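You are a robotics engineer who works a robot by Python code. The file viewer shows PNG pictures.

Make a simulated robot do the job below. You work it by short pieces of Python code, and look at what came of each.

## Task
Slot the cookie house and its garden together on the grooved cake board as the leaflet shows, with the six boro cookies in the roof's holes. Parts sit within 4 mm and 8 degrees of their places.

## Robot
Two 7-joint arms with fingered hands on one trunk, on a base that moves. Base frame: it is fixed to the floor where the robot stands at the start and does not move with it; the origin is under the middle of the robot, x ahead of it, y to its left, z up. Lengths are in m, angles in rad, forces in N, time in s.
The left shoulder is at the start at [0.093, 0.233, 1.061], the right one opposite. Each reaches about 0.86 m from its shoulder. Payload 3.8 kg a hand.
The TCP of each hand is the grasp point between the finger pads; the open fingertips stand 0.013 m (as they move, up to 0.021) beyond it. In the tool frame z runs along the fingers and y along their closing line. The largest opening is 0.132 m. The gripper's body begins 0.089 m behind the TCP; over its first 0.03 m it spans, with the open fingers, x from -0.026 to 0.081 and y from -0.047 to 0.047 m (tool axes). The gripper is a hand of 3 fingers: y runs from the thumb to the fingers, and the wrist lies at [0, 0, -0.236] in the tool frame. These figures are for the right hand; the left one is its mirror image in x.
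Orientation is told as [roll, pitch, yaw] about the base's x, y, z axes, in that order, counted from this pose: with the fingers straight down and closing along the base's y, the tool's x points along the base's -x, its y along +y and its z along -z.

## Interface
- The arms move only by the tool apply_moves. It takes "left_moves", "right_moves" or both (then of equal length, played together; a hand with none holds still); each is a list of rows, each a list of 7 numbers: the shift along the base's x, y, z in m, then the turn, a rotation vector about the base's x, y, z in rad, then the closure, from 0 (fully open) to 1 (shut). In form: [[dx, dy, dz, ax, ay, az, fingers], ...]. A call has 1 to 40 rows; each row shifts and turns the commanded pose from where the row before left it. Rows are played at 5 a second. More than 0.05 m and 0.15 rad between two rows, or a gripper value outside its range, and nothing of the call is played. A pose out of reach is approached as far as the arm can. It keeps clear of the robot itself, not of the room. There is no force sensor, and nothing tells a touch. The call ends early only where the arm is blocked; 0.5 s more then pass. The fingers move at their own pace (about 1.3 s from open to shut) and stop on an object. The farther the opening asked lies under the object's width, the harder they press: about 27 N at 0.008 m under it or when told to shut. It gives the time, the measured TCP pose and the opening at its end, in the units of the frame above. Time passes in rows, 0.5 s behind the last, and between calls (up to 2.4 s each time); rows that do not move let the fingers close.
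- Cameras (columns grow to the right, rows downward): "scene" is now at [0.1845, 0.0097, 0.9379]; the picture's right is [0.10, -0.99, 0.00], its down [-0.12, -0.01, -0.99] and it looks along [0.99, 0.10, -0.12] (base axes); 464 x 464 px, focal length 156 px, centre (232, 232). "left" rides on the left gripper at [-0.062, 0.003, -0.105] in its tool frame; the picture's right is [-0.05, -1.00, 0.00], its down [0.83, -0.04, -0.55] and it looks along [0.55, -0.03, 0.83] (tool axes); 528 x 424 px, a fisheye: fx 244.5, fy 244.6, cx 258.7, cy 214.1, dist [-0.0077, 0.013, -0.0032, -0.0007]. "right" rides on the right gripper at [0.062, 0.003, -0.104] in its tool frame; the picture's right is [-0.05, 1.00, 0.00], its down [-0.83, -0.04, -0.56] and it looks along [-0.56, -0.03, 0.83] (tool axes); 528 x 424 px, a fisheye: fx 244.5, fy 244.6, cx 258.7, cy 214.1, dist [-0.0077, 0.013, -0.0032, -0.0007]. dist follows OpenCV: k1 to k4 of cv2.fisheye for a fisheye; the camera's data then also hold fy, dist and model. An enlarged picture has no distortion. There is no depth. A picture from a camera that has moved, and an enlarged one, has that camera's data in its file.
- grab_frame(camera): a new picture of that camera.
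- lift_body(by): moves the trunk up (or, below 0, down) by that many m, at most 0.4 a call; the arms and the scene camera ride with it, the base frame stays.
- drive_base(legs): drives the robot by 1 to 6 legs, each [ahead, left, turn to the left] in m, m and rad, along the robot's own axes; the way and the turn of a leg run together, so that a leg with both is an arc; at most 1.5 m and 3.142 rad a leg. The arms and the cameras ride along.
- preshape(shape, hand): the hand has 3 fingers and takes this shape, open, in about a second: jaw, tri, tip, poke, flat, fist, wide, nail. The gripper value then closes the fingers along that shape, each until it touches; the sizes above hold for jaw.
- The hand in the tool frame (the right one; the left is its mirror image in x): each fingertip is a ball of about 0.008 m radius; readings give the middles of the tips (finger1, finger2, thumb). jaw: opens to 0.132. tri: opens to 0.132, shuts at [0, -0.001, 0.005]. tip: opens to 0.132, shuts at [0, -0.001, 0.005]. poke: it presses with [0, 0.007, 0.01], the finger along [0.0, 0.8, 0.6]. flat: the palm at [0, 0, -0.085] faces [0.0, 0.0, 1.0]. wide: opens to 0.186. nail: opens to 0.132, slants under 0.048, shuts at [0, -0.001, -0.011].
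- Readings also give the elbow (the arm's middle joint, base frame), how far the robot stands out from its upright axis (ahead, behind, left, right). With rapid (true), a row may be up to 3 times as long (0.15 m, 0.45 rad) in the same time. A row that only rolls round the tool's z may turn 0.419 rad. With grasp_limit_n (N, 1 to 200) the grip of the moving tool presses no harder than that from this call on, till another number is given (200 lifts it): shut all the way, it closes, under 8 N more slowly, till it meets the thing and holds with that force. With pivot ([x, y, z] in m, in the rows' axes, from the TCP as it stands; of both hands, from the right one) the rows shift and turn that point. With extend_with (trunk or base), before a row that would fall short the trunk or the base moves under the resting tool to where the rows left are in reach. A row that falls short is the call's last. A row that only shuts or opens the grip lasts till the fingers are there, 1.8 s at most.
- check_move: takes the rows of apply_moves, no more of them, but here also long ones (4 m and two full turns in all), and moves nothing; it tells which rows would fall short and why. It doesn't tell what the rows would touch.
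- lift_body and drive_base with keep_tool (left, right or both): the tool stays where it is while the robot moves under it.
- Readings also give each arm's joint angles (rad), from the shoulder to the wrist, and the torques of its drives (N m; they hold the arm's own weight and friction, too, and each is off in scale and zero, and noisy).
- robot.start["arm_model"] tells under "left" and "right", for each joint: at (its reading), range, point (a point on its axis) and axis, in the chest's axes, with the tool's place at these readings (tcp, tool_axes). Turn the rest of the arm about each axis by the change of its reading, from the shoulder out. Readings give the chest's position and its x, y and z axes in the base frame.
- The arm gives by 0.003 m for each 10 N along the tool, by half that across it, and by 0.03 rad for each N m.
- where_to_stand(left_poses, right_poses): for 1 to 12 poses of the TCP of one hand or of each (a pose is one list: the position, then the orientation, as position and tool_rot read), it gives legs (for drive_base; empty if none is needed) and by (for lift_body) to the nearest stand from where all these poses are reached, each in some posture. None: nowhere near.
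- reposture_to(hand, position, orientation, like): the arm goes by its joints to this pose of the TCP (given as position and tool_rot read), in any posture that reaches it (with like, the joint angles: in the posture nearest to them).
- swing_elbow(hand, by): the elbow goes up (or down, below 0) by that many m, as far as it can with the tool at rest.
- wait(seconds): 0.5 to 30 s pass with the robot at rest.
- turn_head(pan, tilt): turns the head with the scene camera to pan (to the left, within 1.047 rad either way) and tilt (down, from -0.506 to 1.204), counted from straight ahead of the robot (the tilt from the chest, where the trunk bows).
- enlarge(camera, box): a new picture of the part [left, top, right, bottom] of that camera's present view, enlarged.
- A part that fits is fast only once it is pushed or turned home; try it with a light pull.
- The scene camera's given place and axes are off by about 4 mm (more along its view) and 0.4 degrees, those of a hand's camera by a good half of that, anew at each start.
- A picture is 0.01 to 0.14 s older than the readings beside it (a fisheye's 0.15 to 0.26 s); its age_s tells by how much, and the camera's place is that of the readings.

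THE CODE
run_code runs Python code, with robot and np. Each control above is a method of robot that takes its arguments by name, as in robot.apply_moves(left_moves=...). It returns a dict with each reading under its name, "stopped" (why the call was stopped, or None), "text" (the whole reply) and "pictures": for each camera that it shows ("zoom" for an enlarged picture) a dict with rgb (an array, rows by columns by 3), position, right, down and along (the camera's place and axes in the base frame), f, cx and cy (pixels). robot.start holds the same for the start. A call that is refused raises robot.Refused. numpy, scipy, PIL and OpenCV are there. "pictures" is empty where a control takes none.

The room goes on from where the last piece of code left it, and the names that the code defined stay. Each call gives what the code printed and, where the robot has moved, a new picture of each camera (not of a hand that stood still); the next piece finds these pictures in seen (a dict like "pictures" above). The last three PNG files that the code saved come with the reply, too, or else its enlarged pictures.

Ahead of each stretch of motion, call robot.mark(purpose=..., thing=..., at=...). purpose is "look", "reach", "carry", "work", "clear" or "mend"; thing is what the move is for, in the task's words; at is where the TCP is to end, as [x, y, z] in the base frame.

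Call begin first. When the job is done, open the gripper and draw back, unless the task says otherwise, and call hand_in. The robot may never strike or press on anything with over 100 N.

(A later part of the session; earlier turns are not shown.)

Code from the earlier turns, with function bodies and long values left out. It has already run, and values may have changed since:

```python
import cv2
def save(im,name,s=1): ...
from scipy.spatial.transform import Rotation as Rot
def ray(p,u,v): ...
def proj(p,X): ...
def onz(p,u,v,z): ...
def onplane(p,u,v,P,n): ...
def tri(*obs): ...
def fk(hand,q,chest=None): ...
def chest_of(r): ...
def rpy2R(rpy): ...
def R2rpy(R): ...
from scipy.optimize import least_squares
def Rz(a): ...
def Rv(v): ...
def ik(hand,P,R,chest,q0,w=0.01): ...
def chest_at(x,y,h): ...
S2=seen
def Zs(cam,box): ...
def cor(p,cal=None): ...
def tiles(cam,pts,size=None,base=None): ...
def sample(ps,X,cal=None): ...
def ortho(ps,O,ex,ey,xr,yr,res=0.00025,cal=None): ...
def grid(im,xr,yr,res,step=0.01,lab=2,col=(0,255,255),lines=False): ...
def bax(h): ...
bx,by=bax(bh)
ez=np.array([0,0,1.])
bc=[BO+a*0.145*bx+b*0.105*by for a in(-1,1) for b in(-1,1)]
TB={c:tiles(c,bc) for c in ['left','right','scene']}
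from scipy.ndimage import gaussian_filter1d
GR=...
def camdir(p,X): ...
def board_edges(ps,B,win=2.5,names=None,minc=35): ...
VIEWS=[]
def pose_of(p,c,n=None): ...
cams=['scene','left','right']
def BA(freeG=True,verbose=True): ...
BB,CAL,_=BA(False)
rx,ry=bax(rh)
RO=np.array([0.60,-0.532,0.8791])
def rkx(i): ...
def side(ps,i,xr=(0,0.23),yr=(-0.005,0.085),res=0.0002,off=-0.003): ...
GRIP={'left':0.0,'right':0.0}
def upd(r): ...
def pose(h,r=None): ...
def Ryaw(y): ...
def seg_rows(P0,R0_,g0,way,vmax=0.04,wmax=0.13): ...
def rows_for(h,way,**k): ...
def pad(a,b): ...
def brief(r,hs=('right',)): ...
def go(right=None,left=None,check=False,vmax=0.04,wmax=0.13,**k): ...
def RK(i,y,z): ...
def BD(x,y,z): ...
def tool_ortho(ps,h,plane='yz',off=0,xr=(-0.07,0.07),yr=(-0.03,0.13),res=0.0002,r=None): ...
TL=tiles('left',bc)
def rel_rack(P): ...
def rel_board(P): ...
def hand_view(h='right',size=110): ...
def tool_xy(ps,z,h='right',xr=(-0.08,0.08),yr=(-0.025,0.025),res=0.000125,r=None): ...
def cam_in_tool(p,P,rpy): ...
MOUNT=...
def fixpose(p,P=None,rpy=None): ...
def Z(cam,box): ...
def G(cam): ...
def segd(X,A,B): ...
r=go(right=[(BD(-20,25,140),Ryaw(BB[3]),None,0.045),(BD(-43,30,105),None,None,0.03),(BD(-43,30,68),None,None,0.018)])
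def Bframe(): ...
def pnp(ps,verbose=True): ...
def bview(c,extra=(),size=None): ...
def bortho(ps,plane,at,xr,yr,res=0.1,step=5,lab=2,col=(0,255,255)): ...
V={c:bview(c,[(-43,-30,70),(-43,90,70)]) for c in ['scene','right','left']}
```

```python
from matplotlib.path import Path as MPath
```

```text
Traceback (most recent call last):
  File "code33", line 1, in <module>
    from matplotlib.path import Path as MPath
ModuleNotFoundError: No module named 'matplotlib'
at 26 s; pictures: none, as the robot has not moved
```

```python
def sym(h): return [(-u,v) for u,v in h[::-1]]+list(h)
# outlines: u along, v up from the bottom edge; listed so that the polygon is closed
def poly(right_half): # from bottom middle, counter-clockwise to top middle
    return np.array(list(right_half)+[(-u,v) for u,v in right_half[::-1] if u!=0],float)
SH={'wall':poly([(58,0),(58,60),(43.7,60),(43.7,35.3),(36.3,35.3),(36.3,60)])}
def inpoly(pg,Q):
    x,y=Q[:,0:1],Q[:,1:2]; a=pg[None]; b=np.roll(pg,-1,0)[None]
    c=((a[...,1]>y)!=(b[...,1]>y))&(x<(b[...,0]-a[...,0])*(y-a[...,1])/(b[...,1]-a[...,1]+1e-12)+a[...,0])
    return c.sum(1)%2==1
def hits(o,X,parts,skip=0.0):
    """o camera, X points (board mm); is the ray blocked before X by any prism"""
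    bl=np.zeros(len(X),bool)
    for sh,t,R in parts:
        ol=(o-t)@R; Xl=(X-t)@R; D=Xl-ol; L=np.linalg.norm(D,axis=1); D=D/L[:,None]
        s=np.r_[np.arange(0.5,12,0.75),np.arange(12,190,1.5)]
        Q=Xl[:,None]-D[:,None]*s[None,:,None]; k=np.abs(Q[...,2])<2.9
        ii,jj=np.nonzero(k)
        if len(ii):
            ins=inpoly(SH[sh],Q[ii,jj,:2]); bl[np.unique(ii[ins])]=True
    return bl
def sil_points(sh,t,R,o,step=4):
    """part frame: x=u,y=v,z=w. silhouette points (local), edge dirs, outward image normals"""
    pg=SH[sh]; ol=(o-t)@R; out=[]
    n=len(pg); nrm=[]
    for i in range(n):
        d=pg[(i+1)%n]-pg[i]; d=d/np.linalg.norm(d); nrm.append(np.array([d[1],-d[0],0]))
    for i in range(n):
        a,b=pg[i],pg[(i+1)%n]; L=np.linalg.norm(b-a)
        if L<4: continue
        d=np.r_[(b-a)/L,0]; m=min(2.5,L*0.4)
        for w in (-3,3):
            for s in np.linspace(m,L-m,max(1,int((L-2*m)/step)+1)):
                X=np.r_[a,w]+d*s; v=ol-X; f1=v@nrm[i]>0; f2=v[2]*w>0
                if f1!=f2: out.append((X,d,nrm[i]+np.array([0,0,np.sign(w)])))
    res=[]
    for X,d,no in out:
        v=X-ol; nn=np.cross(d,v); nn/=np.linalg.norm(nn)
        if nn@no<0: nn=-nn
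        res.append(np.r_[X,d,nn,abs(nn@no)])
    return np.array(res)
PLACED=[]
def measure(ps,sh,t,R,win,others):
    O,M=Bframe(); q=cor(ps[0]); o=(q['position']-O)@M*1000
    S=sil_points(sh,t,R,o); X=S[:,:3]@R.T+t; d=S[:,3:6]@R.T; n=S[:,6:9]@R.T
    ok=~hits(o,X+n*0.8,[(sh,t,R)]+others)&~hits(o,X-n*0.5,others)&(X[:,2]>0.3)
    # background must not be the part itself
    v=X-o; v/=np.linalg.norm(v,axis=1)[:,None]; ok&=~hits(o,X+n*1.0+v*150,[(sh,t,R)])
    S,X,d,n=S[ok],X[ok],d[ok],n[ok]
    if len(X)==0: return np.zeros((0,10))
    s=np.arange(-win-0.8,win+0.8,0.06); w=np.linspace(-1.2,1.2,7)
    Q=X[:,None,None]+d[:,None,None]*w[None,:,None,None]+n[:,None,None]*s[None,None,:,None]
    im=sample(ps,(O+Q@M.T/1000).reshape(-1,len(s),3)).reshape(len(X),len(w),len(s),3).astype(float)
    pr=im.mean(1); dg=np.linalg.norm(gaussian_filter1d(pr,3.5,axis=1,order=1),axis=2); res=[]
    for i in range(len(X)):
        if im[i].sum(2).min()==0: continue
        g=dg[i]*np.exp(-0.5*(s/(win*0.9))**2); g[:12]=0; g[-12:]=0; k=np.argmax(g)
        a,b=pr[i,k-11],pr[i,k+11]; c=np.linalg.norm(a-b)
        if c<28 or k<=12 or k>=len(s)-13: continue
        if not COLOK(sh,a): continue
        seg=(pr[i,k-11:k+12]-b)@(a-b)/c**2; e=s[k-11]+0.06*np.clip(seg,0,1).sum()-0.03
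        res.append(np.r_[S[i,:3],n[i],X[i]+n[i]*e,S[i,9]])
    return np.array(res).reshape(-1,10)
def COLOK(sh,a):
    r_,g_,b_=a
    if sh in('wall','gable','roof','door','man'): return r_>g_*1.12 and r_>b_*1.3
    if sh.startswith('tree'): return g_>r_*1.1 and g_>b_*1.3
    return abs(r_-g_)<25
def track(V,sh,t,R,wins=(5,2.5,1.2),others=None,bev=0.2,prior=(3,0.06),verbose=True):
    others=PLACED if others is None else others; t0,R0_=np.array(t,float),R.copy(); x=np.zeros(6)
    cen=np.r_[0,SH[sh][:,1].max()/2,0]
    def T(x): Rn=Rv(x[3:])@R0_; return t0+R0_@cen+x[:3]-Rn@cen,Rn
    for win in wins:
        t,R=T(x); Ms={c:measure(V[c],sh,t,R,win,others) for c in V}
        A=np.vstack(list(Ms.values())); wt=np.concatenate([np.full(len(Ms[c]),{'left':0.3,'scene':0.15,'right':0.12}[c]) for c in Ms])
        def f(x,rep=False):
            t,R=T(x); rr=np.sum((A[:,:3]@R.T+t-A[:,6:9])*A[:,3:6],1)-bev*np.maximum(A[:,9]-1,0)/0.414
            return rr if rep else np.r_[rr/wt/max(1,win/1.5),x[:3]/prior[0],x[3:]/prior[1]]
        s=least_squares(f,x,loss='cauchy',f_scale=1.5,x_scale=[1,1,1,.02,.02,.02]); x=s.x
    t,R=T(x); rr=f(x,True); k=0; LAST.clear()
    for c in Ms:
        q=rr[k:k+len(Ms[c])]; k+=len(q); LAST[c]=(Ms[c],q)
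        if verbose and len(q): print(c,'n',len(q),'inl',int((np.abs(q)<0.4).sum()),'mad',round(np.median(np.abs(q))*1.48,2),end=' | ')
    if verbose: print('sd',np.round(np.sqrt(np.diag(np.linalg.inv(s.jac.T@s.jac)))*[1,1,1,57,57,57],2))
    return t,R
LAST={}
def overlay(V,sh,t,R,name='a.png',sz=460,cams=None):
    O,M=Bframe(); ims=[]; pg=SH[sh]
    for c in (cams or V):
        ps=V[c]; o=(cor(ps[0])['position']-O)@M*1000; C=t+R@np.r_[0,pg[:,1].max()/2,0]
        v=C-o; D=np.linalg.norm(v); v/=D; up=ez if abs(v[2])<0.8 else R[:,0]; e1=np.cross(v,up); e1/=np.linalg.norm(e1); e2=np.cross(e1,v)
        Ps=[np.c_[pg,np.full(len(pg),w)]@R.T+t for w in(-3,3)]
        def pr(X): d=X-o; d=d*D/(d@v)[:,None]; return np.stack([d@e1,d@e2],1)
        al=pr(np.vstack(Ps)); lo=al.min(0)-14; hi=al.max(0)+14; res=max(hi-lo)/sz
        im=ortho(ps,O+M@C/1000,M@e1,M@e2,(lo[0]/1000,hi[0]/1000),(lo[1]/1000,hi[1]/1000),res/1000).copy()
        px=lambda a:(np.stack([(a[:,0]-lo[0])/res-0.5,(hi[1]-a[:,1])/res-0.5],1)*16).astype(np.int32)
        for Pq in Ps: cv2.polylines(im,[px(pr(Pq))],True,(0,255,255),1,cv2.LINE_AA,4)
        if c in LAST and len(LAST[c][0]):
            for pt,q in zip(px(pr(LAST[c][0][:,6:9])),LAST[c][1]): cv2.circle(im,tuple(int(z) for z in pt),24,(255,255,0) if abs(q)<0.4 else (255,0,0),-1,cv2.LINE_AA,4)
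        ims.append(np.pad(im,((0,sz+2-im.shape[0]),(0,4),(0,0))))
    save(np.hstack(ims),name)
def partR(yaw_deg): # u axis at this angle from board x, v up
    a=np.radians(yaw_deg); u=np.array([np.cos(a),np.sin(a),0]); return np.stack([u,ez,np.cross(u,ez)],1)
def perr(t,R,tt,Rt): print('pos',np.round(t,2),'err',np.round(t-tt,2),'rot err deg',np.round(np.degrees(Rot.from_matrix(R@Rt.T).as_rotvec()),2))
t,R=track(V,'wall',[-40.5,29,14.5],Rv([0,-0.075,0])@partR(90)); perr(t,R,[-43,30,-10],partR(90)); overlay(V,'wall',t,R)
```

```text
scene n 71 inl 61 mad 0.3 | right n 84 inl 80 mad 0.15 | left n 77 inl 50 mad 0.46 | sd [0.02 0.07 0.14 0.15 0.04 0.03]
pos [-40.56  28.14  14.95] err [ 2.44 -1.86 24.95] rot err deg [-0.58 -4.68  0.36]
at 26 s; pictures: a.png
```

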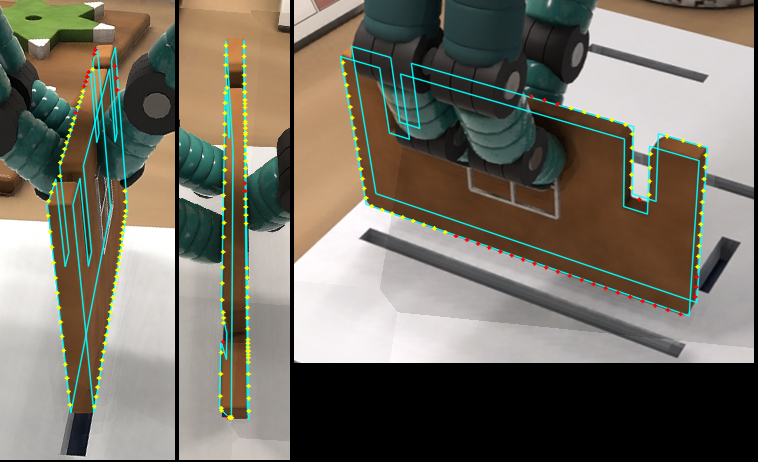

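```python
A=np.vstack([LAST[c][0] for c in LAST]); cam=np.concatenate([[c]*len(LAST[c][0]) for c in LAST]); wt=np.array([{'left':0.25,'scene':0.1,'right':0.1}[c] for c in cam])
def f(x):
    Rn=Rv(x[3:6])@R; L=A[:,:3].copy(); L[:,2]*=1+x[6]/3; L[:,1]+=x[7]*(L[:,1]>59); L[:,0]+=x[8]*np.sign(L[:,0])*(abs(L[:,0])>57.9)
    return (np.sum((L@Rn.T+t+x[:3]-A[:,6:9])*A[:,3:6],1)-x[9]*np.maximum(A[:,9]-1,0)/0.414-x[10]*(cam=='left'))/wt
s=least_squares(f,np.zeros(11),loss='cauchy'); print(s.x); print([np.median(np.abs(f(s.x)*wt)[cam==c])*1.48 for c in LAST])
```

```text
[-0.0458  0.2022 -0.704   0.0054  0.0041  0.0013  0.0847  1.4364 -0.0926  0.0179  0.3532]
[np.float64(0.15476163593158368), np.float64(0.10897206541658847), np.float64(0.08818697845133108)]
at 26 s; pictures: none, as the robot has not moved
```

```python
SH['wall']=poly([(57.95,0),(57.95,60.8),(43.7,60.8),(43.7,35.5),(36.3,35.5),(36.3,60.8)])
track.__defaults__=((5,2.5,1.2),None,0.05,(3,0.06),True)
HELD={}
def toW(t,R): O,M=Bframe(); return O+M@np.array(t,float)/1000,M@R
def toB(P,R): O,M=Bframe(); return (P-O)@M*1000,M.T@R
def set_held(sh,t,R,h='right'):
    P,Rh=pose(h); Pp,Rp=toW(t,R); HELD[h]=(sh,Rh.T@(Pp-P),Rh.T@Rp)
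    print('in hand',np.round(HELD[h][1]*1000,2),'up',np.round(HELD[h][2][:,1],3),'u',np.round(HELD[h][2][:,0],3))
def held_pose(h='right'):
    P,Rh=pose(h); sh,a,A=HELD[h]; return toB(P+Rh@a,Rh@A)
def tcp_for(t,R,h='right'):
    sh,a,A=HELD[h]; Pp,Rp=toW(t,R); Rh=Rp@A.T; return Pp-Rh@a,Rh
def look(tt,Rt,h='right',cams=('scene','right','left'),wins=(3,1.5,1.0),pic=True,prior=(3,0.06)):
    global V
    sh=HELD[h][0]; t,R=held_pose(h); ex=np.c_[SH[sh],np.zeros(len(SH[sh]))]@R.T+t
    V={c:pnp(tiles(c,bc+[BD(*e) for e in ex]),False) for c in cams}
    t,R=track(V,sh,t,R,wins,prior=prior); perr(t,R,np.array(tt),Rt); set_held(sh,t,R,h)
    if pic: overlay(V,sh,t,R)
    return t,R
t,R=track(V,'wall',t,R,(1.5,1.0)); perr(t,R,[-43,30,-10],partR(90)); set_held('wall',t,R)
T=np.array([-43,30,-10.]); RT=partR(90)
Pt,Rt=tcp_for(T+[0,0,13],RT)
r=go(right=[(Pt,Rt,None,0.005)]); print('miss',rel_board(pose('right')[0])-rel_board(Pt))
t,R=look(T,RT)
```

```text
scene n 71 inl 67 mad 0.21 | right n 87 inl 85 mad 0.17 | left n 79 inl 75 mad 0.26 | sd [0.02 0.08 0.07 0.1  0.04 0.02]
pos [-40.58  28.4   14.69] err [ 2.42 -1.6  24.69] rot err deg [-0.16 -4.58  0.37]
in hand [ 1.44 -4.65 53.06] up [-0.009  0.084 -0.996] u [-1.     0.003  0.009]
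right [ 0.7495 -0.1919  0.9422] [ 0.074 -0.006  0.34 ] w 0.0029 q [1.541, 0.476, -1.178, 1.464, 1.487, -1.557, -0.431]
["right joints allow a turn about the tool's z of: [3.491, -2.443]"]
miss [-0.9994  0.5727  0.8046]
scene n 71 inl 59 mad 0.19 | right n 95 inl 91 mad 0.15 | left n 80 inl 64 mad 0.21 | sd [0.02 0.05 0.07 0.1  0.03 0.02]
pos [-41.69  30.77   4.19] err [ 1.31  0.77 14.19] rot err deg [ 0.05  0.03 -0.03]
in hand [ 1.08 -6.4  52.55] up [-0.005  0.073 -0.997] u [-1.     0.006  0.006]
at 27 s; pictures: scene, right, a.png
```

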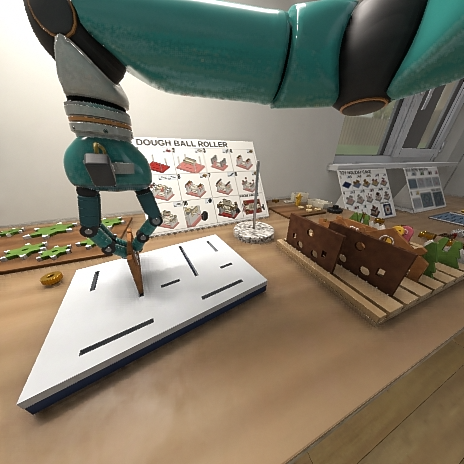

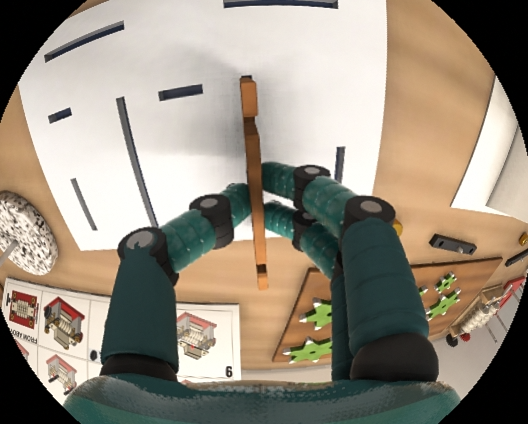

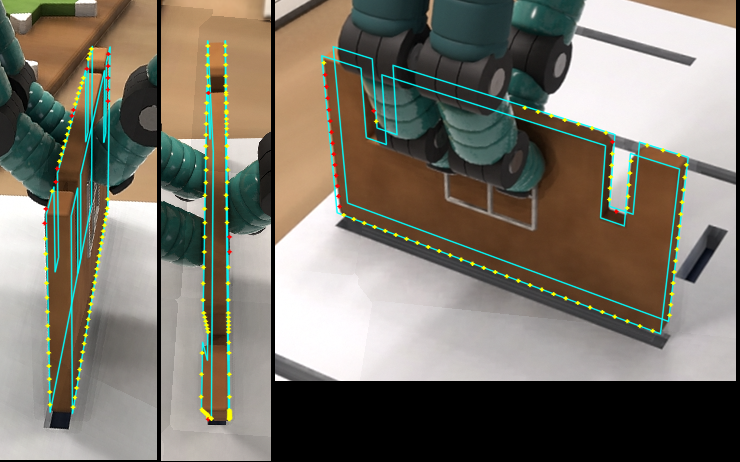

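```python
def tcp_from_cam(p,h='right'):
    t_,M_=MOUNT[h]; A=np.stack([p['right'],p['down'],p['along']],1); U,_,Vt=np.linalg.svd(A); Rh=U@Vt@M_.T; return p['position']-Rh@t_,Rh
Pc,Rc=tcp_from_cam(V['right'][0]); print('pnp',rel_board(Pc),R2rpy(Rc))
Pc,Rc=tcp_from_cam(seen['right']); print('cam',rel_board(Pc),R2rpy(Rc))
print('read',rel_board(pose('right')[0]),R2rpy(pose('right')[1]),'asked',rel_board(Pt),R2rpy(Rt))
```

```text
pnp [-42.0875  30.2274  57.3695] [ 0.0752 -0.0056  0.339 ]
cam [-42.3109  30.7867  58.8615] [ 0.0768 -0.0036  0.3393]
read [-44.1799  31.5436  57.0744] [ 0.074 -0.006  0.34 ] asked [-43.1806  30.9709  56.2698] [ 0.0839 -0.0088  0.3429]
at 27 s; pictures: none, as the robot has not moved
```

```python
def settle(s=0.5):
    return upd(robot.wait(seconds=s))
r=settle(); brief(r); print(rel_board(pose('right')[0]))
t,R=look(T,RT,pic=False)
Pc,Rc=tcp_from_cam(V['right'][0]); print('pnp',rel_board(Pc),R2rpy(Rc))
```

```text
right [ 0.7495 -0.192   0.942 ] [ 0.074 -0.006  0.34 ] w 0.0029 q [1.541, 0.476, -1.18, 1.464, 1.487, -1.557, -0.431]
[-44.0859  31.5095  56.8744]
scene n 72 inl 72 mad 0.06 | right n 95 inl 92 mad 0.1 | left n 80 inl 63 mad 0.33 | sd [0.01 0.05 0.07 0.1  0.03 0.02]
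pos [-41.63  30.89   3.58] err [ 1.37  0.89 13.58] rot err deg [-0.21 -0.36 -0.03]
in hand [ 0.92 -6.39 52.96] up [-0.01   0.08  -0.997] u [-1.     0.006  0.01 ]
pnp [-42.4177  30.5548  57.0544] [ 0.0752 -0.0053  0.3394]
at 28 s; pictures: scene, 322_zoom.png, 323_zoom.png, 324_zoom.png
```

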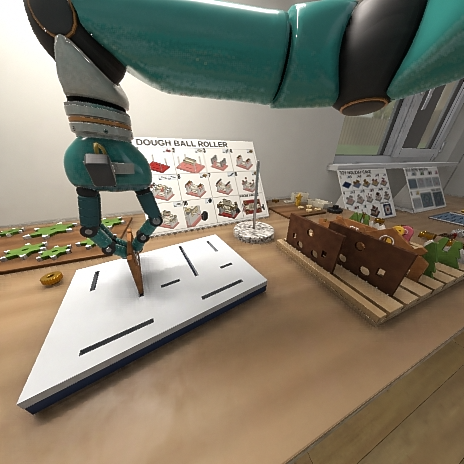

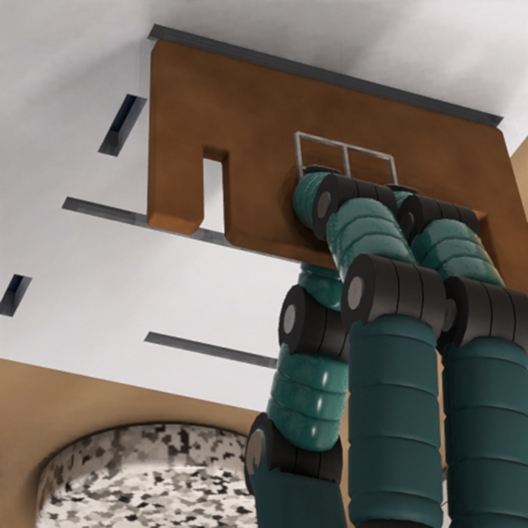

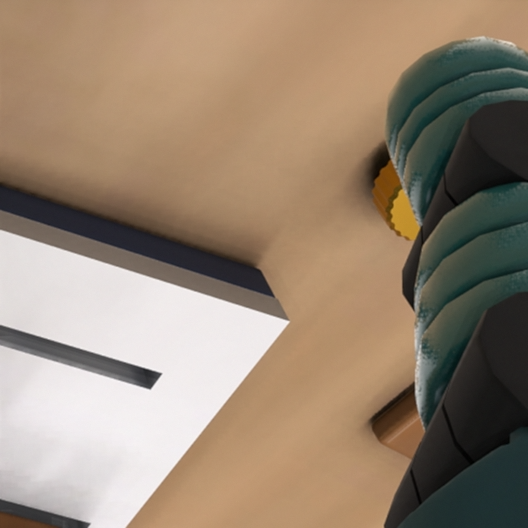

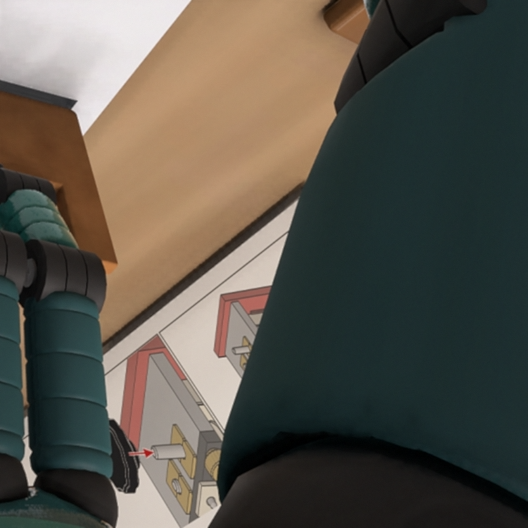

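```python
def nudge(t,R,tt,Rt,h='right',v=0.004,rot=True,g=None,**k):
    """move the held part from its measured pose (t,R) to (tt,Rt)"""
    set_held.__globals__
    P,Rh=pose(h); Pp,Rp=toW(t,R); Pn,Rn=toW(tt,Rt if rot else R); D=Rn@Rp.T
    return go(**{h:[(Pn+D@(P-Pp),D@Rh,g,v)]},**k)
def dummy(): save(np.zeros((8,8,3)),'a.png')
r=nudge(t,R,T+[0,0,11.5],RT)
t,R=look(T,RT,pic=False); dummy()
Pc,Rc=tcp_from_cam(V['right'][0]); print('pnp',rel_board(Pc),R2rpy(Rc),'read',rel_board(pose('right')[0]),'cam',rel_board(tcp_from_cam(robot.grab_frame(camera='right')['pictures']['right'])[0]))
```

```text
right [ 0.7494 -0.1935  0.9407] [ 0.082 -0.008  0.34 ] w 0.0029 q [1.534, 0.482, -1.178, 1.475, 1.482, -1.55, -0.428]
["right joints allow a turn about the tool's z of: [3.491, -2.443]"]
scene n 73 inl 73 mad 0.15 | right n 97 inl 92 mad 0.08 | left n 81 inl 65 mad 0.36 | sd [0.01 0.05 0.07 0.09 0.03 0.02]
pos [-42.47  30.02   1.7 ] err [ 0.53  0.02 11.7 ] rot err deg [-0.08 -0.18 -0.02]
in hand [ 1.32 -4.66 53.67] up [-0.009  0.085 -0.996] u [-1.     0.006  0.01 ]
pnp [-43.0856  29.5497  55.6159] [ 0.0816 -0.0091  0.3398] read [-42.7094  30.9052  55.5744] cam [-43.0806  29.7918  55.9488]
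at 28 s; pictures: scene, a.png
```

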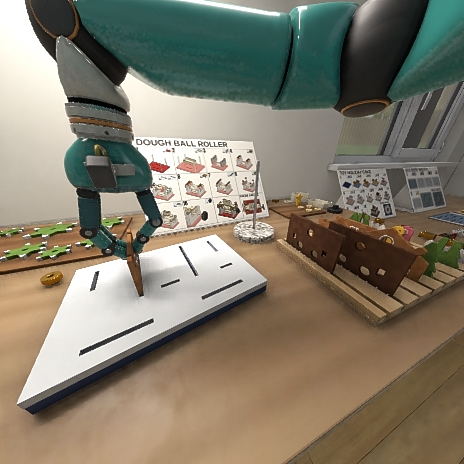

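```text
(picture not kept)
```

```python
def rows_b(h,steps,g=None,**k):
    """steps: shifts in board mm"""
    O,M=Bframe(); g=GRIP[h] if g is None else g
    rows=[[*map(float,M@np.array(s_[:3],float)/1000),0.,0.,0.,float(s_[3]) if len(s_)>3 else g] for s_ in steps]
    r=upd(robot.apply_moves(**{h+'_moves':rows},**k)); GRIP[h]=rows[-1][6]; brief(r,(h,)); return r
r=rows_b('right',[(-0.55,0,-0.6),(0,0,-1.5),(0,0,-2.5)])
t,R=look(T,RT,pic=False); save(bortho(V['scene'],'y',-28,(-58,-28),(-5,20),0.08),'a.png')
```

```text
right [ 0.7484 -0.1936  0.937 ] [ 0.082 -0.008  0.34 ] w 0.0029 q [1.527, 0.48, -1.182, 1.475, 1.475, -1.543, -0.428]
scene n 44 inl 44 mad 0.05 | right n 94 inl 91 mad 0.07 | left n 50 inl 35 mad 0.37 | sd [0.03 0.05 0.12 0.15 0.06 0.02]
pos [-42.52  30.08  -2.98] err [0.48 0.08 7.02] rot err deg [-0.07  0.12  0.03]
in hand [ 0.29 -4.92 54.64] up [-0.009  0.08  -0.997] u [-1.     0.007  0.01 ]
at 29 s; pictures: scene, right, a.png
```

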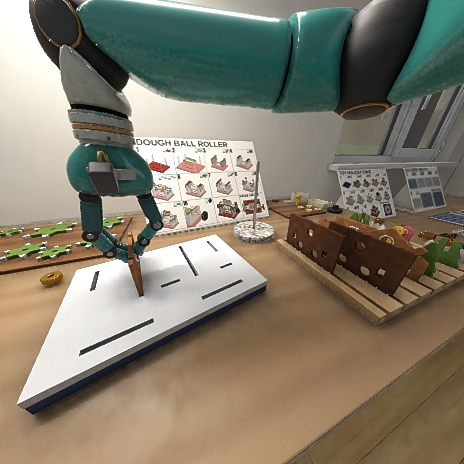

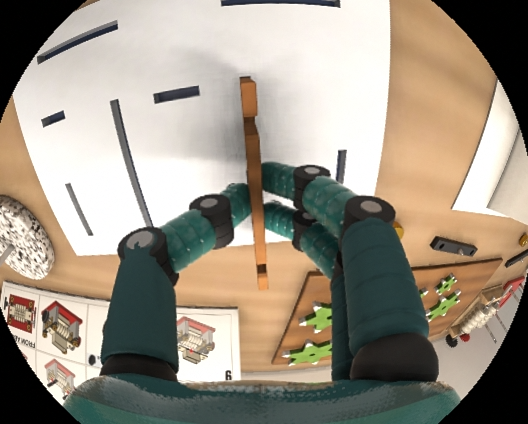

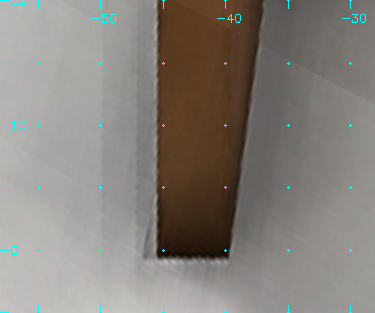

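```python
r=rows_b('right',[(-0.2,0,-3),(0,0,-3),(0,0,-2.8)])
t,R=look(T,RT,pic=False); dummy(); print(r['right_joint torques'])
```

```text
right [ 0.7487 -0.1926  0.9302] [ 0.082 -0.011  0.338] w 0.0025 q [1.517, 0.471, -1.189, 1.47, 1.464, -1.532, -0.429]
scene n 20 inl 2 mad 1.61 | right n 67 inl 67 mad 0.08 | left n 49 inl 46 mad 0.4 | sd [0.04 0.07 0.15 0.18 0.09 0.03]
pos [-42.69  30.19  -9.5 ] err [0.31 0.19 0.5 ] rot err deg [-0.12  0.36 -0.34]
in hand [ 0.95 -5.58 54.3 ] up [-0.013  0.076 -0.997] u [-1.     0.002  0.013]
[15.5, 2.84, 4.41, 0.62, 0.21, 0.22, 0.15]
at 30 s; pictures: scene, right, a.png
```

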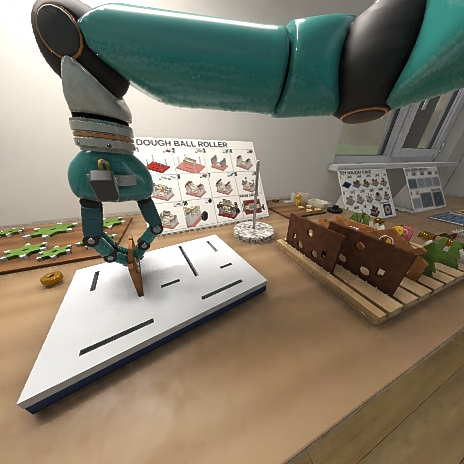

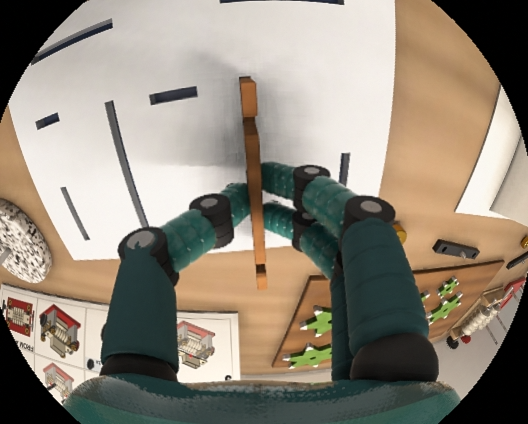

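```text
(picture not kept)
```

```python
print(S2['scene']['position'],S2['scene']['along'],S2['scene']['right']); p=seen['scene']; print(p['position'],p['along'],p['right']); print(r['chest position'],r['chest axes'],r['robot x, y, heading'],r['head pan, tilt'])
ts=tiles('scene',bc); print(ts[0]['position'],ts[0]['along'])
q=pnp(ts); q2=pnp(tiles('left',bc)); q3=pnp(tiles('right',bc))
save(np.hstack([bortho(ts,'z',0,(-150,150),(-110,110),0.4,10,4,(255,0,0)),bortho(q,'z',0,(-150,150),(-110,110),0.4,10,4,(255,0,0))]),'a.png')
```

```text
[ 0.5024 -0.3098  1.072 ] [ 0.8823 -0.1801 -0.4349] [-0.2    -0.9798  0.    ]
[ 0.5021 -0.3099  1.0727] [ 0.8824 -0.18   -0.4347] [-0.2    -0.9798 -0.0002]
[0.2885, -0.3161, 1.1831] [[0.972, 0.197, -0.1278], [-0.1986, 0.9801, 0.0001], [0.1253, 0.0253, 0.9918]] [0.3058, -0.3131, 0.202] [-0.401, 0.45]
[ 0.5021 -0.3099  1.0727] [ 0.8824 -0.18   -0.4347]
scene pnp n 134 mad 0.025 corr [ 0.  -0.1  0.   0.  -0.1 -0.1]
left pnp n 117 mad 0.07 corr [-1.1 -0.5 -2.6 -0.1 -2.9  0.4]
right pnp n 100 mad 0.055 corr [-1.  -0.9  0.1  0.6  1.3 -0.9]
at 30 s; pictures: a.png
```

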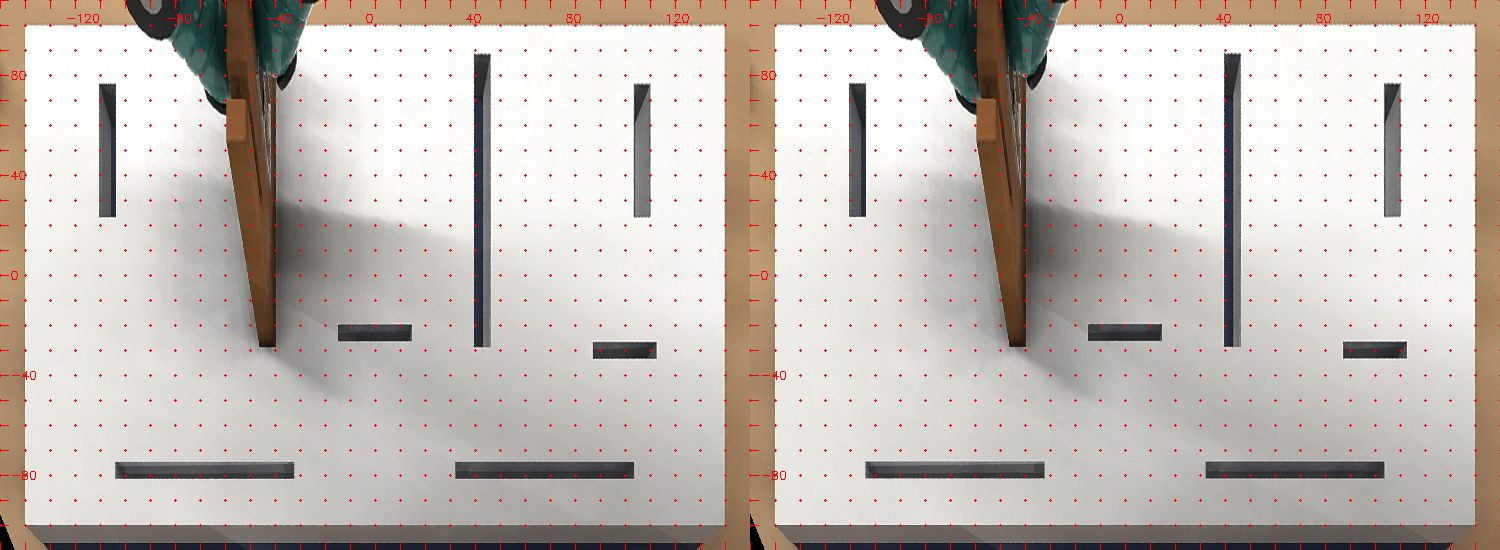

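```python
def fixpose(p,*a): return p
def strip(p): return {k:v for k,v in p.items() if k not in('rgb','E','raw')}
def rest(c):
    a=G(c)
    for i in range(8):
        b=G(c)
        if np.abs(a['position']-b['position']).max()<1e-9 and np.abs(a['along']-b['along']).max()<1e-9: break
        a=b
    return b
VIEWS[0]['p']=strip(TB['left'][0]); VIEWS[1]['p']=strip(TB['right'][0]); VIEWS[3]['p']=strip(TL[0])
for c in ('right','left'):
    q=pnp(tiles(c,bc,base=rest(c))); VIEWS.append(dict(p=q[0]['raw'],e=q[0]['E']))
_=BA(False); dummy()
```

```text
right pnp n 98 mad 0.055 corr [-1.   0.  -0.3 -0.4  0.6 -1.4]
left pnp n 117 mad 0.061 corr [-0.1 -1.7 -2.1 -0.1 -0.9 -0.8]
B [ 0.7355 -0.2448  0.886   0.3472]
scene [ 2.6295 -1.0915  3.4969 -0.3408 -3.5758 -1.0252]
left [ 1.2906  1.0798 -3.0495 -3.9662 -0.9536 -0.5203]
right [-0.0717  0.1684  0.8199  2.858  -3.5662 -1.3048]
rms [0.093, 0.079, 0.027, 0.155, 0.065, 0.052]
N [[ 0.0062 -0.0119  0.1042 -0.5696  0.3153 -0.4746]
 [ 0.4449 -0.0135  0.2225  0.1975 -0.2795  0.6708]
 [ 0.0107 -0.0048  0.008  -0.0067 -0.0661 -0.02  ]
 [ 0.8333  1.1537  0.336   1.2189  0.2938  2.9181]
 [-0.4492  0.0165 -0.2106 -0.0551  0.1075 -0.7695]
 [-0.6875 -0.7059 -1.3044 -0.6264 -0.7287 -1.0519]]
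sd [0.3414 0.3449 1.2787 1.0698 0.4064 1.1697 0.6918 0.7243 1.2148 0.8435 0.4024 0.7636 1.0857 0.5767 0.8241 1.0444 0.4114 0.7783 1.0984 0.5852 0.7938 1.0134]
at 30 s; pictures: a.png
```

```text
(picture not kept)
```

```python
import inspect
def BA2():
    def f(x):
        B=x[:4]; cal={c:x[4+6*i:10+6*i] for i,c in enumerate(cams)}; N=x[22:].reshape(-1,6); ex,ey=bax(B[3]); res=[]
        for v,n in zip(VIEWS,N):
            c=v['p']['cam']; o,A=pose_of(v['p'],cal[c],n)
            D=np.array([e[3] for e in v['e']])@A.T; X=o+D*((B[2]-o[2])/D[:,2:3])-B[:3]; L=np.stack([X@ex,X@ey],1)*1000
            ax=np.array([e[1] for e in v['e']]); tg=np.array([GR[e[0]][e[1]]+e[2]*GR[e[0]][2+e[1]] for e in v['e']])
            res.append((L[np.arange(len(ax)),ax]-tg)/0.2); res.append(n/(np.r_[[0.0001]*3,[0.0002]*3] if c=='scene' else np.r_[[0.0007]*3,[0.0012]*3]))
        for c in cams: res.append(cal[c]/(np.r_[0.003,0.003,0.004,[0.005]*3] if c=='scene' else np.r_[0.0015,0.0015,0.002,[0.003]*3]))
        return np.concatenate(res)
    s=least_squares(f,np.r_[BB,np.concatenate([CAL[c] for c in cams]),np.zeros(6*len(VIEWS))],loss='soft_l1',f_scale=2,x_scale=0.001)
    x=s.x; print('B',x[:4]); cal={c:x[4+6*i:10+6*i] for i,c in enumerate(cams)}; [print(c,cal[c]*1000) for c in cams]
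    return x[:4],cal
BB,CAL=BA2()
def bview(c,ex=()):
    return pnp(tiles(c,bc+[BD(*e) for e in ex],base=rest(c)),False)
def look(tt,Rt,h='right',cams=('scene','right','left'),wins=(3,1.5,1.0),pic=False,prior=(3,0.06)):
    global V
    sh=HELD[h][0]; t,R=held_pose(h); ex=np.c_[SH[sh],np.zeros(len(SH[sh]))]@R.T+t
    V={c:bview(c,ex) for c in cams}
    t,R=track(V,sh,t,R,wins,prior=prior); perr(t,R,np.array(tt),Rt); set_held(sh,t,R,h)
    overlay(V,sh,t,R) if pic else dummy()
    return t,R
t,R=look(T,RT)
```

```text
B [ 0.7352 -0.245   0.885   0.3475]
scene [ 2.9293 -0.0839  3.7422 -0.3394 -3.8702 -1.1717]
left [ 1.3557  0.7552 -2.2314 -3.6633 -1.5098 -0.4036]
right [-0.2123 -0.5799  1.3909  2.6984 -3.2375 -1.4563]
scene n 19 inl 2 mad 1.38 | right n 67 inl 67 mad 0.07 | left n 49 inl 44 mad 0.29 | sd [0.04 0.06 0.15 0.18 0.09 0.03]
pos [-42.7   30.12  -9.46] err [0.3  0.12 0.54] rot err deg [-0.1   0.33 -0.3 ]
in hand [ 1.01 -6.39 54.29] up [-0.013  0.076 -0.997] u [-1.     0.003  0.013]
at 30 s; pictures: a.png
```

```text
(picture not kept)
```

```python
overlay(V,'wall',t,R,sz=560,cams=['scene','left']); print(np.round(LAST['scene'][0][:,:3],0).T,np.round(LAST['scene'][1],1))
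```

```text
[[ 55.  51.  30.  25.  21.  17.  13.   8.  -8. -46. -58. -58. -58. -58. -58. -58. -58. -58. -58.]
 [ 61.  61.  61.  61.  61.  61.  61.  61.  61.  61.  45.  41.  37.  33.  28.  24.  20.  15.  11.]
 [ -3.  -3.  -3.  -3.  -3.  -3.  -3.  -3.  -3.  -3.  -3.  -3.  -3.  -3.  -3.  -3.  -3.  -3.  -3.]] [-1.3 -1.4 -1.3 -1.4 -1.4 -1.4 -1.4 -1.4 -1.2  0.  -0.9 -0.9 -0.8 -0.7 -0.7 -0.6 -0.5 -0.4 -0.4]
at 30 s; pictures: a.png
```

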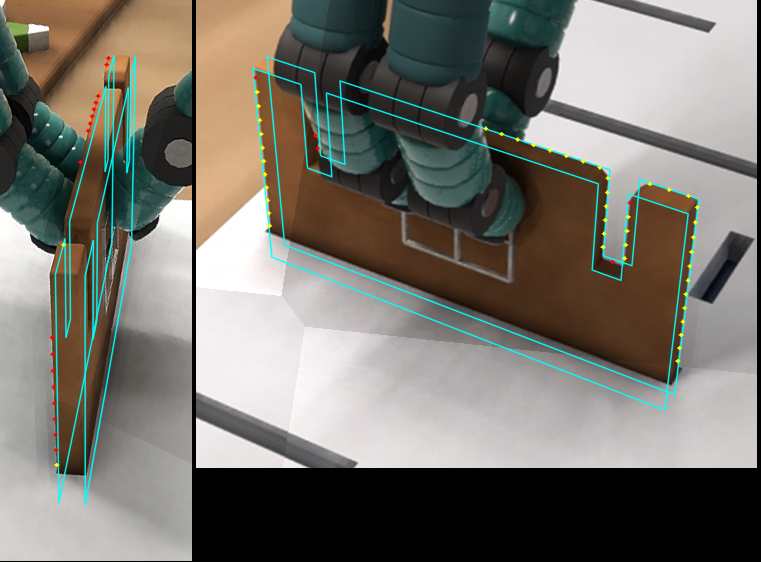

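```python
save(np.vstack([np.rot90(bortho(V[c],'z',z,(-56,-30),(-40,100),0.125)) for c in('scene','right') for z in (51,0)]),'a.png')
for c in V: print(c,rel_board(cor(V[c][0])['position']),[np.round(rel_board(p['position']),1) for p in V[c][:2]])
```

```text
scene [ -13.9438 -239.836   186.1991] [array([ -18.2, -241.2,  187.8]), array([ -18.2, -241.2,  187.8])]
right [-39.3822 -33.0475 146.2312] [array([-39.5, -33.3, 147.7]), array([-39.5, -33.3, 147.7])]
left [-297.7225 -113.2987  262.1087] [array([-296.7, -114.3,  259.8]), array([-296.7, -114.3,  259.8])]
at 30 s; pictures: a.png
```

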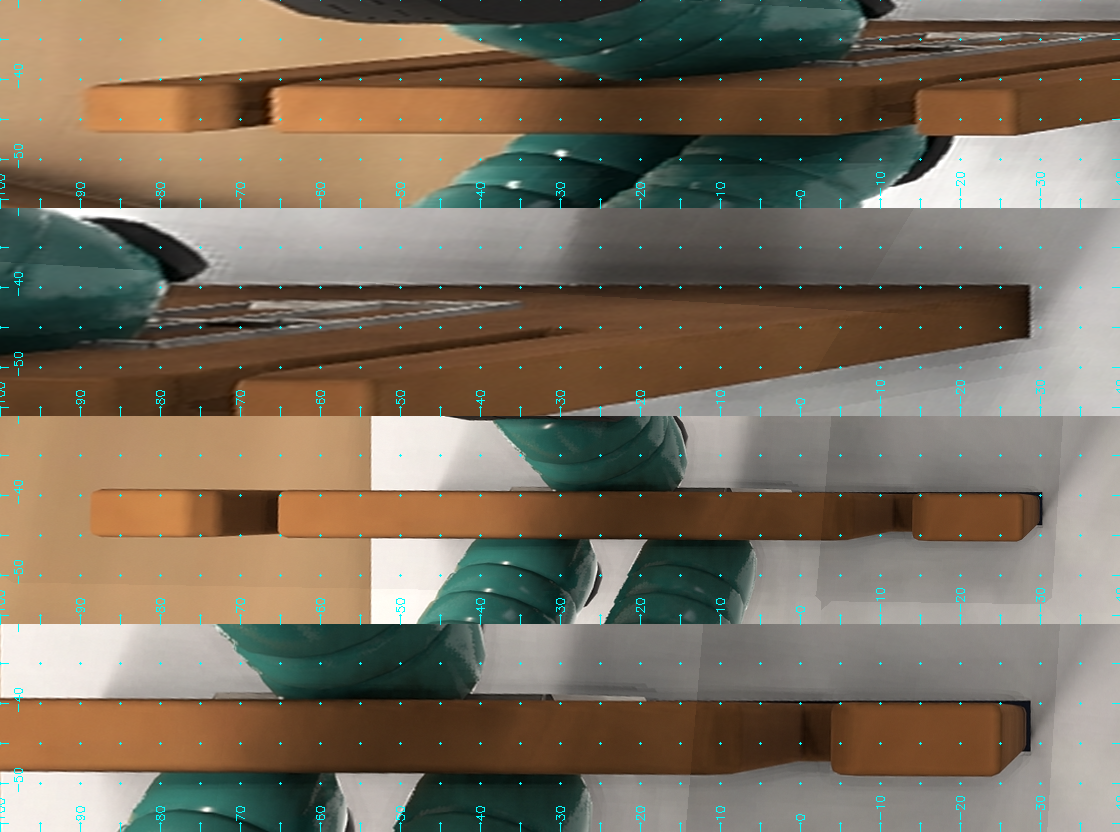

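```python
r=settle(); brief(r); print(r['right_joint torques'],r['right_fingertips']); t,R=look(T,RT)
```

```text
right [ 0.7487 -0.1926  0.9301] [ 0.083 -0.01   0.341] w 0.0025 q [1.518, 0.471, -1.189, 1.47, 1.464, -1.534, -0.429]
[15.42, 3.41, 4.1, 0.97, 0.15, 0.23, 0.13] [[0.0122, 0.0072, 0.004], [-0.0119, 0.0068, 0.0043], [-0.0003, -0.0091, 0.0031]]
scene n 43 inl 43 mad 0.06 | right n 67 inl 61 mad 0.06 | left n 49 inl 31 mad 0.23 | sd [0.03 0.05 0.11 0.13 0.07 0.02]
pos [-42.97  30.16  -9.34] err [0.03 0.16 0.66] rot err deg [-0.05 -0.54 -0.22]
in hand [ 0.93 -6.15 54.09] up [-0.011  0.092 -0.996] u [-1.     0.002  0.011]
at 31 s; pictures: scene, a.png
```

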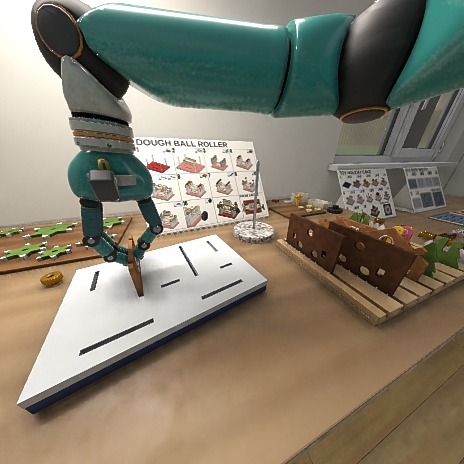

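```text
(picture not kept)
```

```python
PLACED.append(('wall',T+[0,0,0.6],RT))
CMD={'right':(pose('right')[0]-0.002*ez,pose('right')[1]),'left':pose('left')}
def rows_for(h,way,**k):
    P,R=CMD[h]; return seg_rows(P,R,GRIP[h],way,**k)
def advance(h,rows,r,blend=0.3):
    P,R=CMD[h]
    for w in rows: P=P+np.array(w[:3]); R=Rv(w[3:6])@R
    Pm,Rm=pose(h,r); dv=Rot.from_matrix(Rm@R.T).as_rotvec()
    if r['stopped'] or np.linalg.norm(Pm-P)>0.008 or 'out of reach' in r['text']: print('RESET cmd',(Pm-P)*1000); CMD[h]=(Pm,Rm)
    else: CMD[h]=(P+blend*(Pm-P),Rv(blend*0.5*dv)@R)
    GRIP[h]=rows[-1][6]
    print(h,'meas-cmd',np.round((Pm-P)*1000,1),np.round(dv*1000,0),'w',r[h+'_width'],'q',np.round(r[h+'_joint angles'],2),r['stopped'] or '')
def play(a,blend=0.3,**k):
    r=upd(robot.apply_moves(**a,**k))
    for h in ('left','right'):
        if h+'_moves' in a: advance(h,a[h+'_moves'],r,blend)
    extra=[l for l in r['text'].split('\n') if l.split(':')[0] not in robot.start and 'joints allow' not in l]
    if extra: print(extra)
    return r
def go(right=None,left=None,check=False,vmax=0.04,wmax=0.14,blend=0.3,**k):
    a={}
    if right: a['right_moves']=rows_for('right',right,vmax=vmax,wmax=wmax)
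    if left: a['left_moves']=rows_for('left',left,vmax=vmax,wmax=wmax)
    if right and left: pad(a['right_moves'],a['left_moves'])
    if check:
        r=robot.check_move(**a); print(len(list(a.values())[0]),r['text'].split('\n')[0]); return r
    return play(a,blend,**k)
def rows_b(h,steps,blend=0.0,**k):
    O,M=Bframe(); g=GRIP[h]
    rows=[[*map(float,M@np.array(s_[:3],float)/1000),0.,0.,0.,float(s_[3]) if len(s_)>3 else g] for s_ in steps]
    return play({h+'_moves':rows},blend,**k)
def nudge_way(t,R,tt,Rt,h='right'):
    P,Rh=CMD[h]; Pp,Rp=toW(t,R); Pn,Rn=toW(tt,Rt); D=Rn@Rp.T
    return Pn+D@(P-Pp),D@Rh
PINCH=np.array([0,-0.00115,0.004]); TILT=0.08
def grasp_pose(X,n,d,tilt=TILT):
    n=np.array(n,float);d=np.array(d,float); y=np.cos(tilt)*n-np.sin(tilt)*d; z=np.cos(tilt)*d+np.sin(tilt)*n
    R=np.stack([np.cross(y,z),y,z],1); return X-R@PINCH,R
def clo(w): return 1-w/0.132
def rack_look(i,y,ztop,span=70,name='a.png',h='right'):
    P,R=pose(h); ps=tiles(h,[RK(i,y+a,z)+b*rx for a in(-span,span) for b in(-0.02,0.02) for z in(0,ztop)],size=130,base=rest(h))
    x=rkx(i); xr=(x-0.018,x+0.018); yr=((y-span)/1000,(y+span)/1000)
    save(np.vstack([np.rot90(grid(ortho(ps,RO+z/1000*ez,rx,ry,xr,yr,0.00015),xr,yr,0.00015,step=0.005)) for z in (ztop,0)]),name); return ps
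Pg,Rg=grasp_pose(RK(4,155,40),-rx,-ez)
P,R=CMD['right']
robot.mark(purpose='clear',thing='first side wall',at=list(P+0.07*ez))
go(right=[(P+0.002*ez,None,clo(0.017)),(P+0.03*ez,None,None,0.015)],blend=0)
robot.mark(purpose='reach',thing='second side wall of the cookie house',at=list(Pg))
way=[(P+0.075*ez+0.03*rx,None,None),(Pg+0.085*ez-0.05*rx,Rg,None,0.048),(Pg+0.06*ez,None,None,0.03),(Pg+0.024*ez,None,None,0.018),(Pg,None,None,0.008)]
go(right=way,check=True)
r=go(right=way); r=settle(); print(rel_rack(pose('right')[0]),rel_rack(Pg)); ps=rack_look(4,155,50.5)
```

```text
right meas-cmd [ 0.   0.9 -1.8] [-1.  2. -0.] w 0.0171 q [ 1.55  0.48 -1.16  1.48  1.5  -1.57 -0.42] 
18 every row is in reach
right meas-cmd [-0.1  0.5 -1.3] [1. 0. 4.] w 0.0167 q [ 0.94  1.66 -0.98  1.78  1.75 -1.3  -1.18] 
[171.8489 155.2257  43.    ] [172.4733 155.      44.0791]
at 37 s; pictures: scene, right, a.png
```

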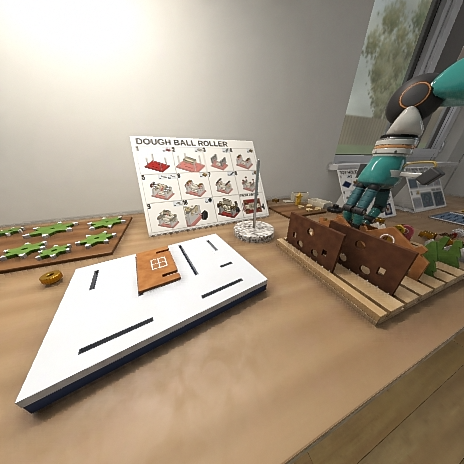

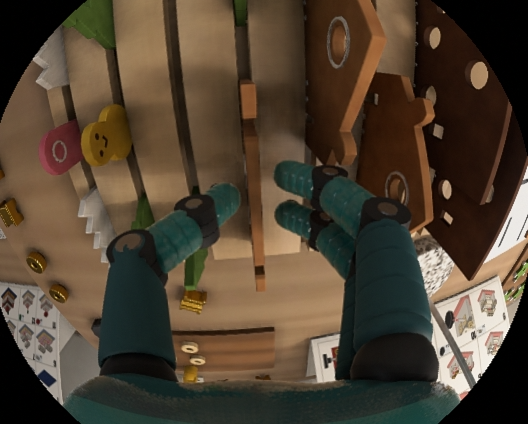

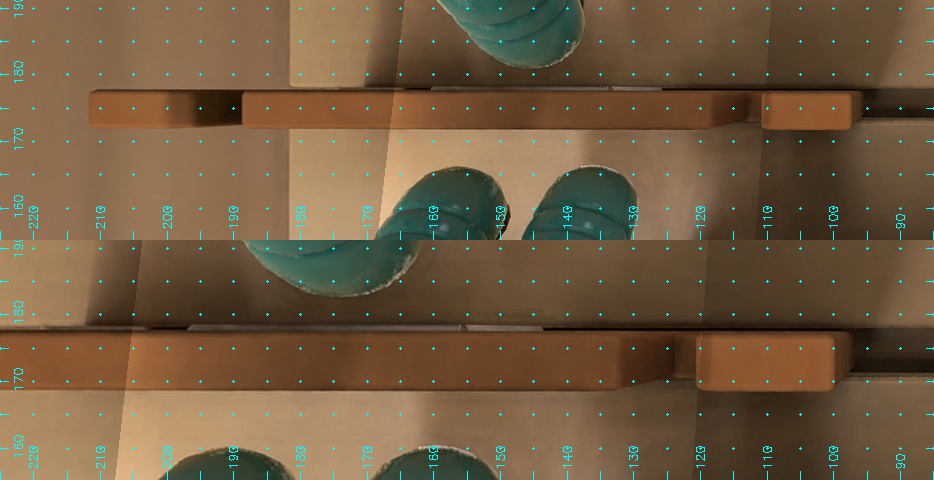

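```python
PLACED.clear()
V={c:bview(c) for c in('scene','left')}
save(np.hstack([bortho(V[c],'z',6,(-70,70),(-50,110),0.25,10,2,(255,0,0)) for c in V]),'a.png')
```

```text
at 37 s; pictures: a.png
```

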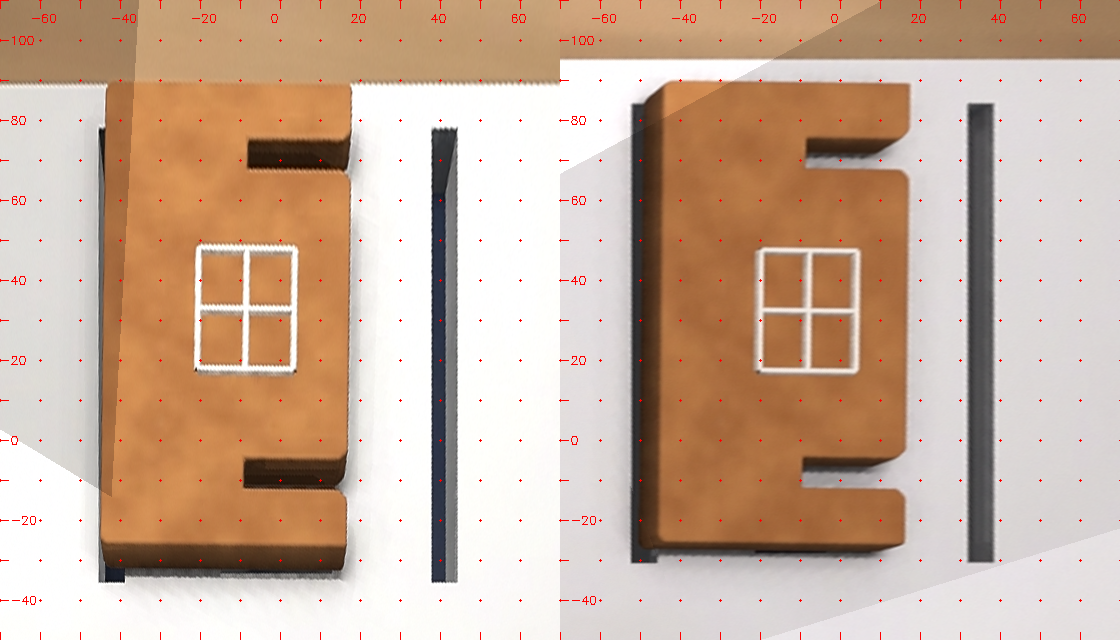

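```python
SH['wall']=poly([(57.95,0),(57.95,61.4),(43.7,61.4),(43.7,35.7),(36.3,35.7),(36.3,61.4)])
def grip(h,g,n=1,**k):
    return play({h+'_moves':[[0,0,0,0,0,0,float(g)]]*n},0.0,**k)
def held_from_rack(sh,i,y,h='right',depth=10.5):
    P,Rh=CMD[h]; Rp=np.stack([ry,ez,np.cross(ry,ez)],1); HELD[h]=(sh,Rh.T@(RK(i,y,-depth)-P),Rh.T@Rp)
def held_pose(h='right'):
    P,Rh=CMD[h]; sh,a,A=HELD[h]; return toB(P+Rh@a,Rh@A)
def set_held(sh,t,R,h='right'):
    P,Rh=CMD[h]; Pp,Rp=toW(t,R); HELD[h]=(sh,Rh.T@(Pp-P),Rh.T@Rp)
    print('in hand',np.round(HELD[h][1]*1000,2),'up',np.round(HELD[h][2][:,1],3),'u',np.round(HELD[h][2][:,0],3))
T=np.array([43,30,-10.]); RT=partR(90)
r=grip('right',1.0); print(r['right_fingertips']); held_from_rack('wall',4,154)
Pt,Rt=tcp_for(T+[0,0,16],RT); P,R=CMD['right']
robot.mark(purpose='carry',thing='second side wall of the cookie house',at=list(tcp_for(T,RT)[0]))
way=[(P+0.016*ez,None,None,0.008),(P+0.08*ez,None,None,0.032),(P+0.112*ez-0.03*rx,None,None),(Pt+0.085*ez+0.05*bx,Rt,None,0.048),(Pt+0.05*ez,None,None,0.032),(Pt+0.012*ez,None,None,0.019),(Pt,None,None,0.006)]
r=go(right=way); r=settle(); t,R=look(T,RT,pic=True)
```

```text
right meas-cmd [ 0.1  0.3 -0.8] [1. 0. 3.] w 0.0006 q [ 0.94  1.66 -0.98  1.78  1.75 -1.3  -1.18] 
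[[0.0116, 0.0088, 0.0051], [-0.0121, 0.0095, 0.0054], [-0.0009, -0.0093, 0.0038]]
right meas-cmd [-1.2  0.6 -1.4] [6. 0. 3.] w 0.002 q [ 1.45  0.69 -1.12  1.59  1.5  -1.57 -0.55] 
scene n 49 inl 43 mad 0.16 | right n 75 inl 75 mad 0.06 | left n 92 inl 68 mad 0.32 | sd [0.02 0.03 0.06 0.07 0.04 0.02]
pos [41.76 31.54  5.57] err [-1.24  1.54 15.57] rot err deg [ 0.41 -1.1   0.24]
in hand [-0.81 -4.42 54.02] up [ 0.007  0.1   -0.995] u [-1.     0.004 -0.007]
at 42 s; pictures: scene, right, a.png
```

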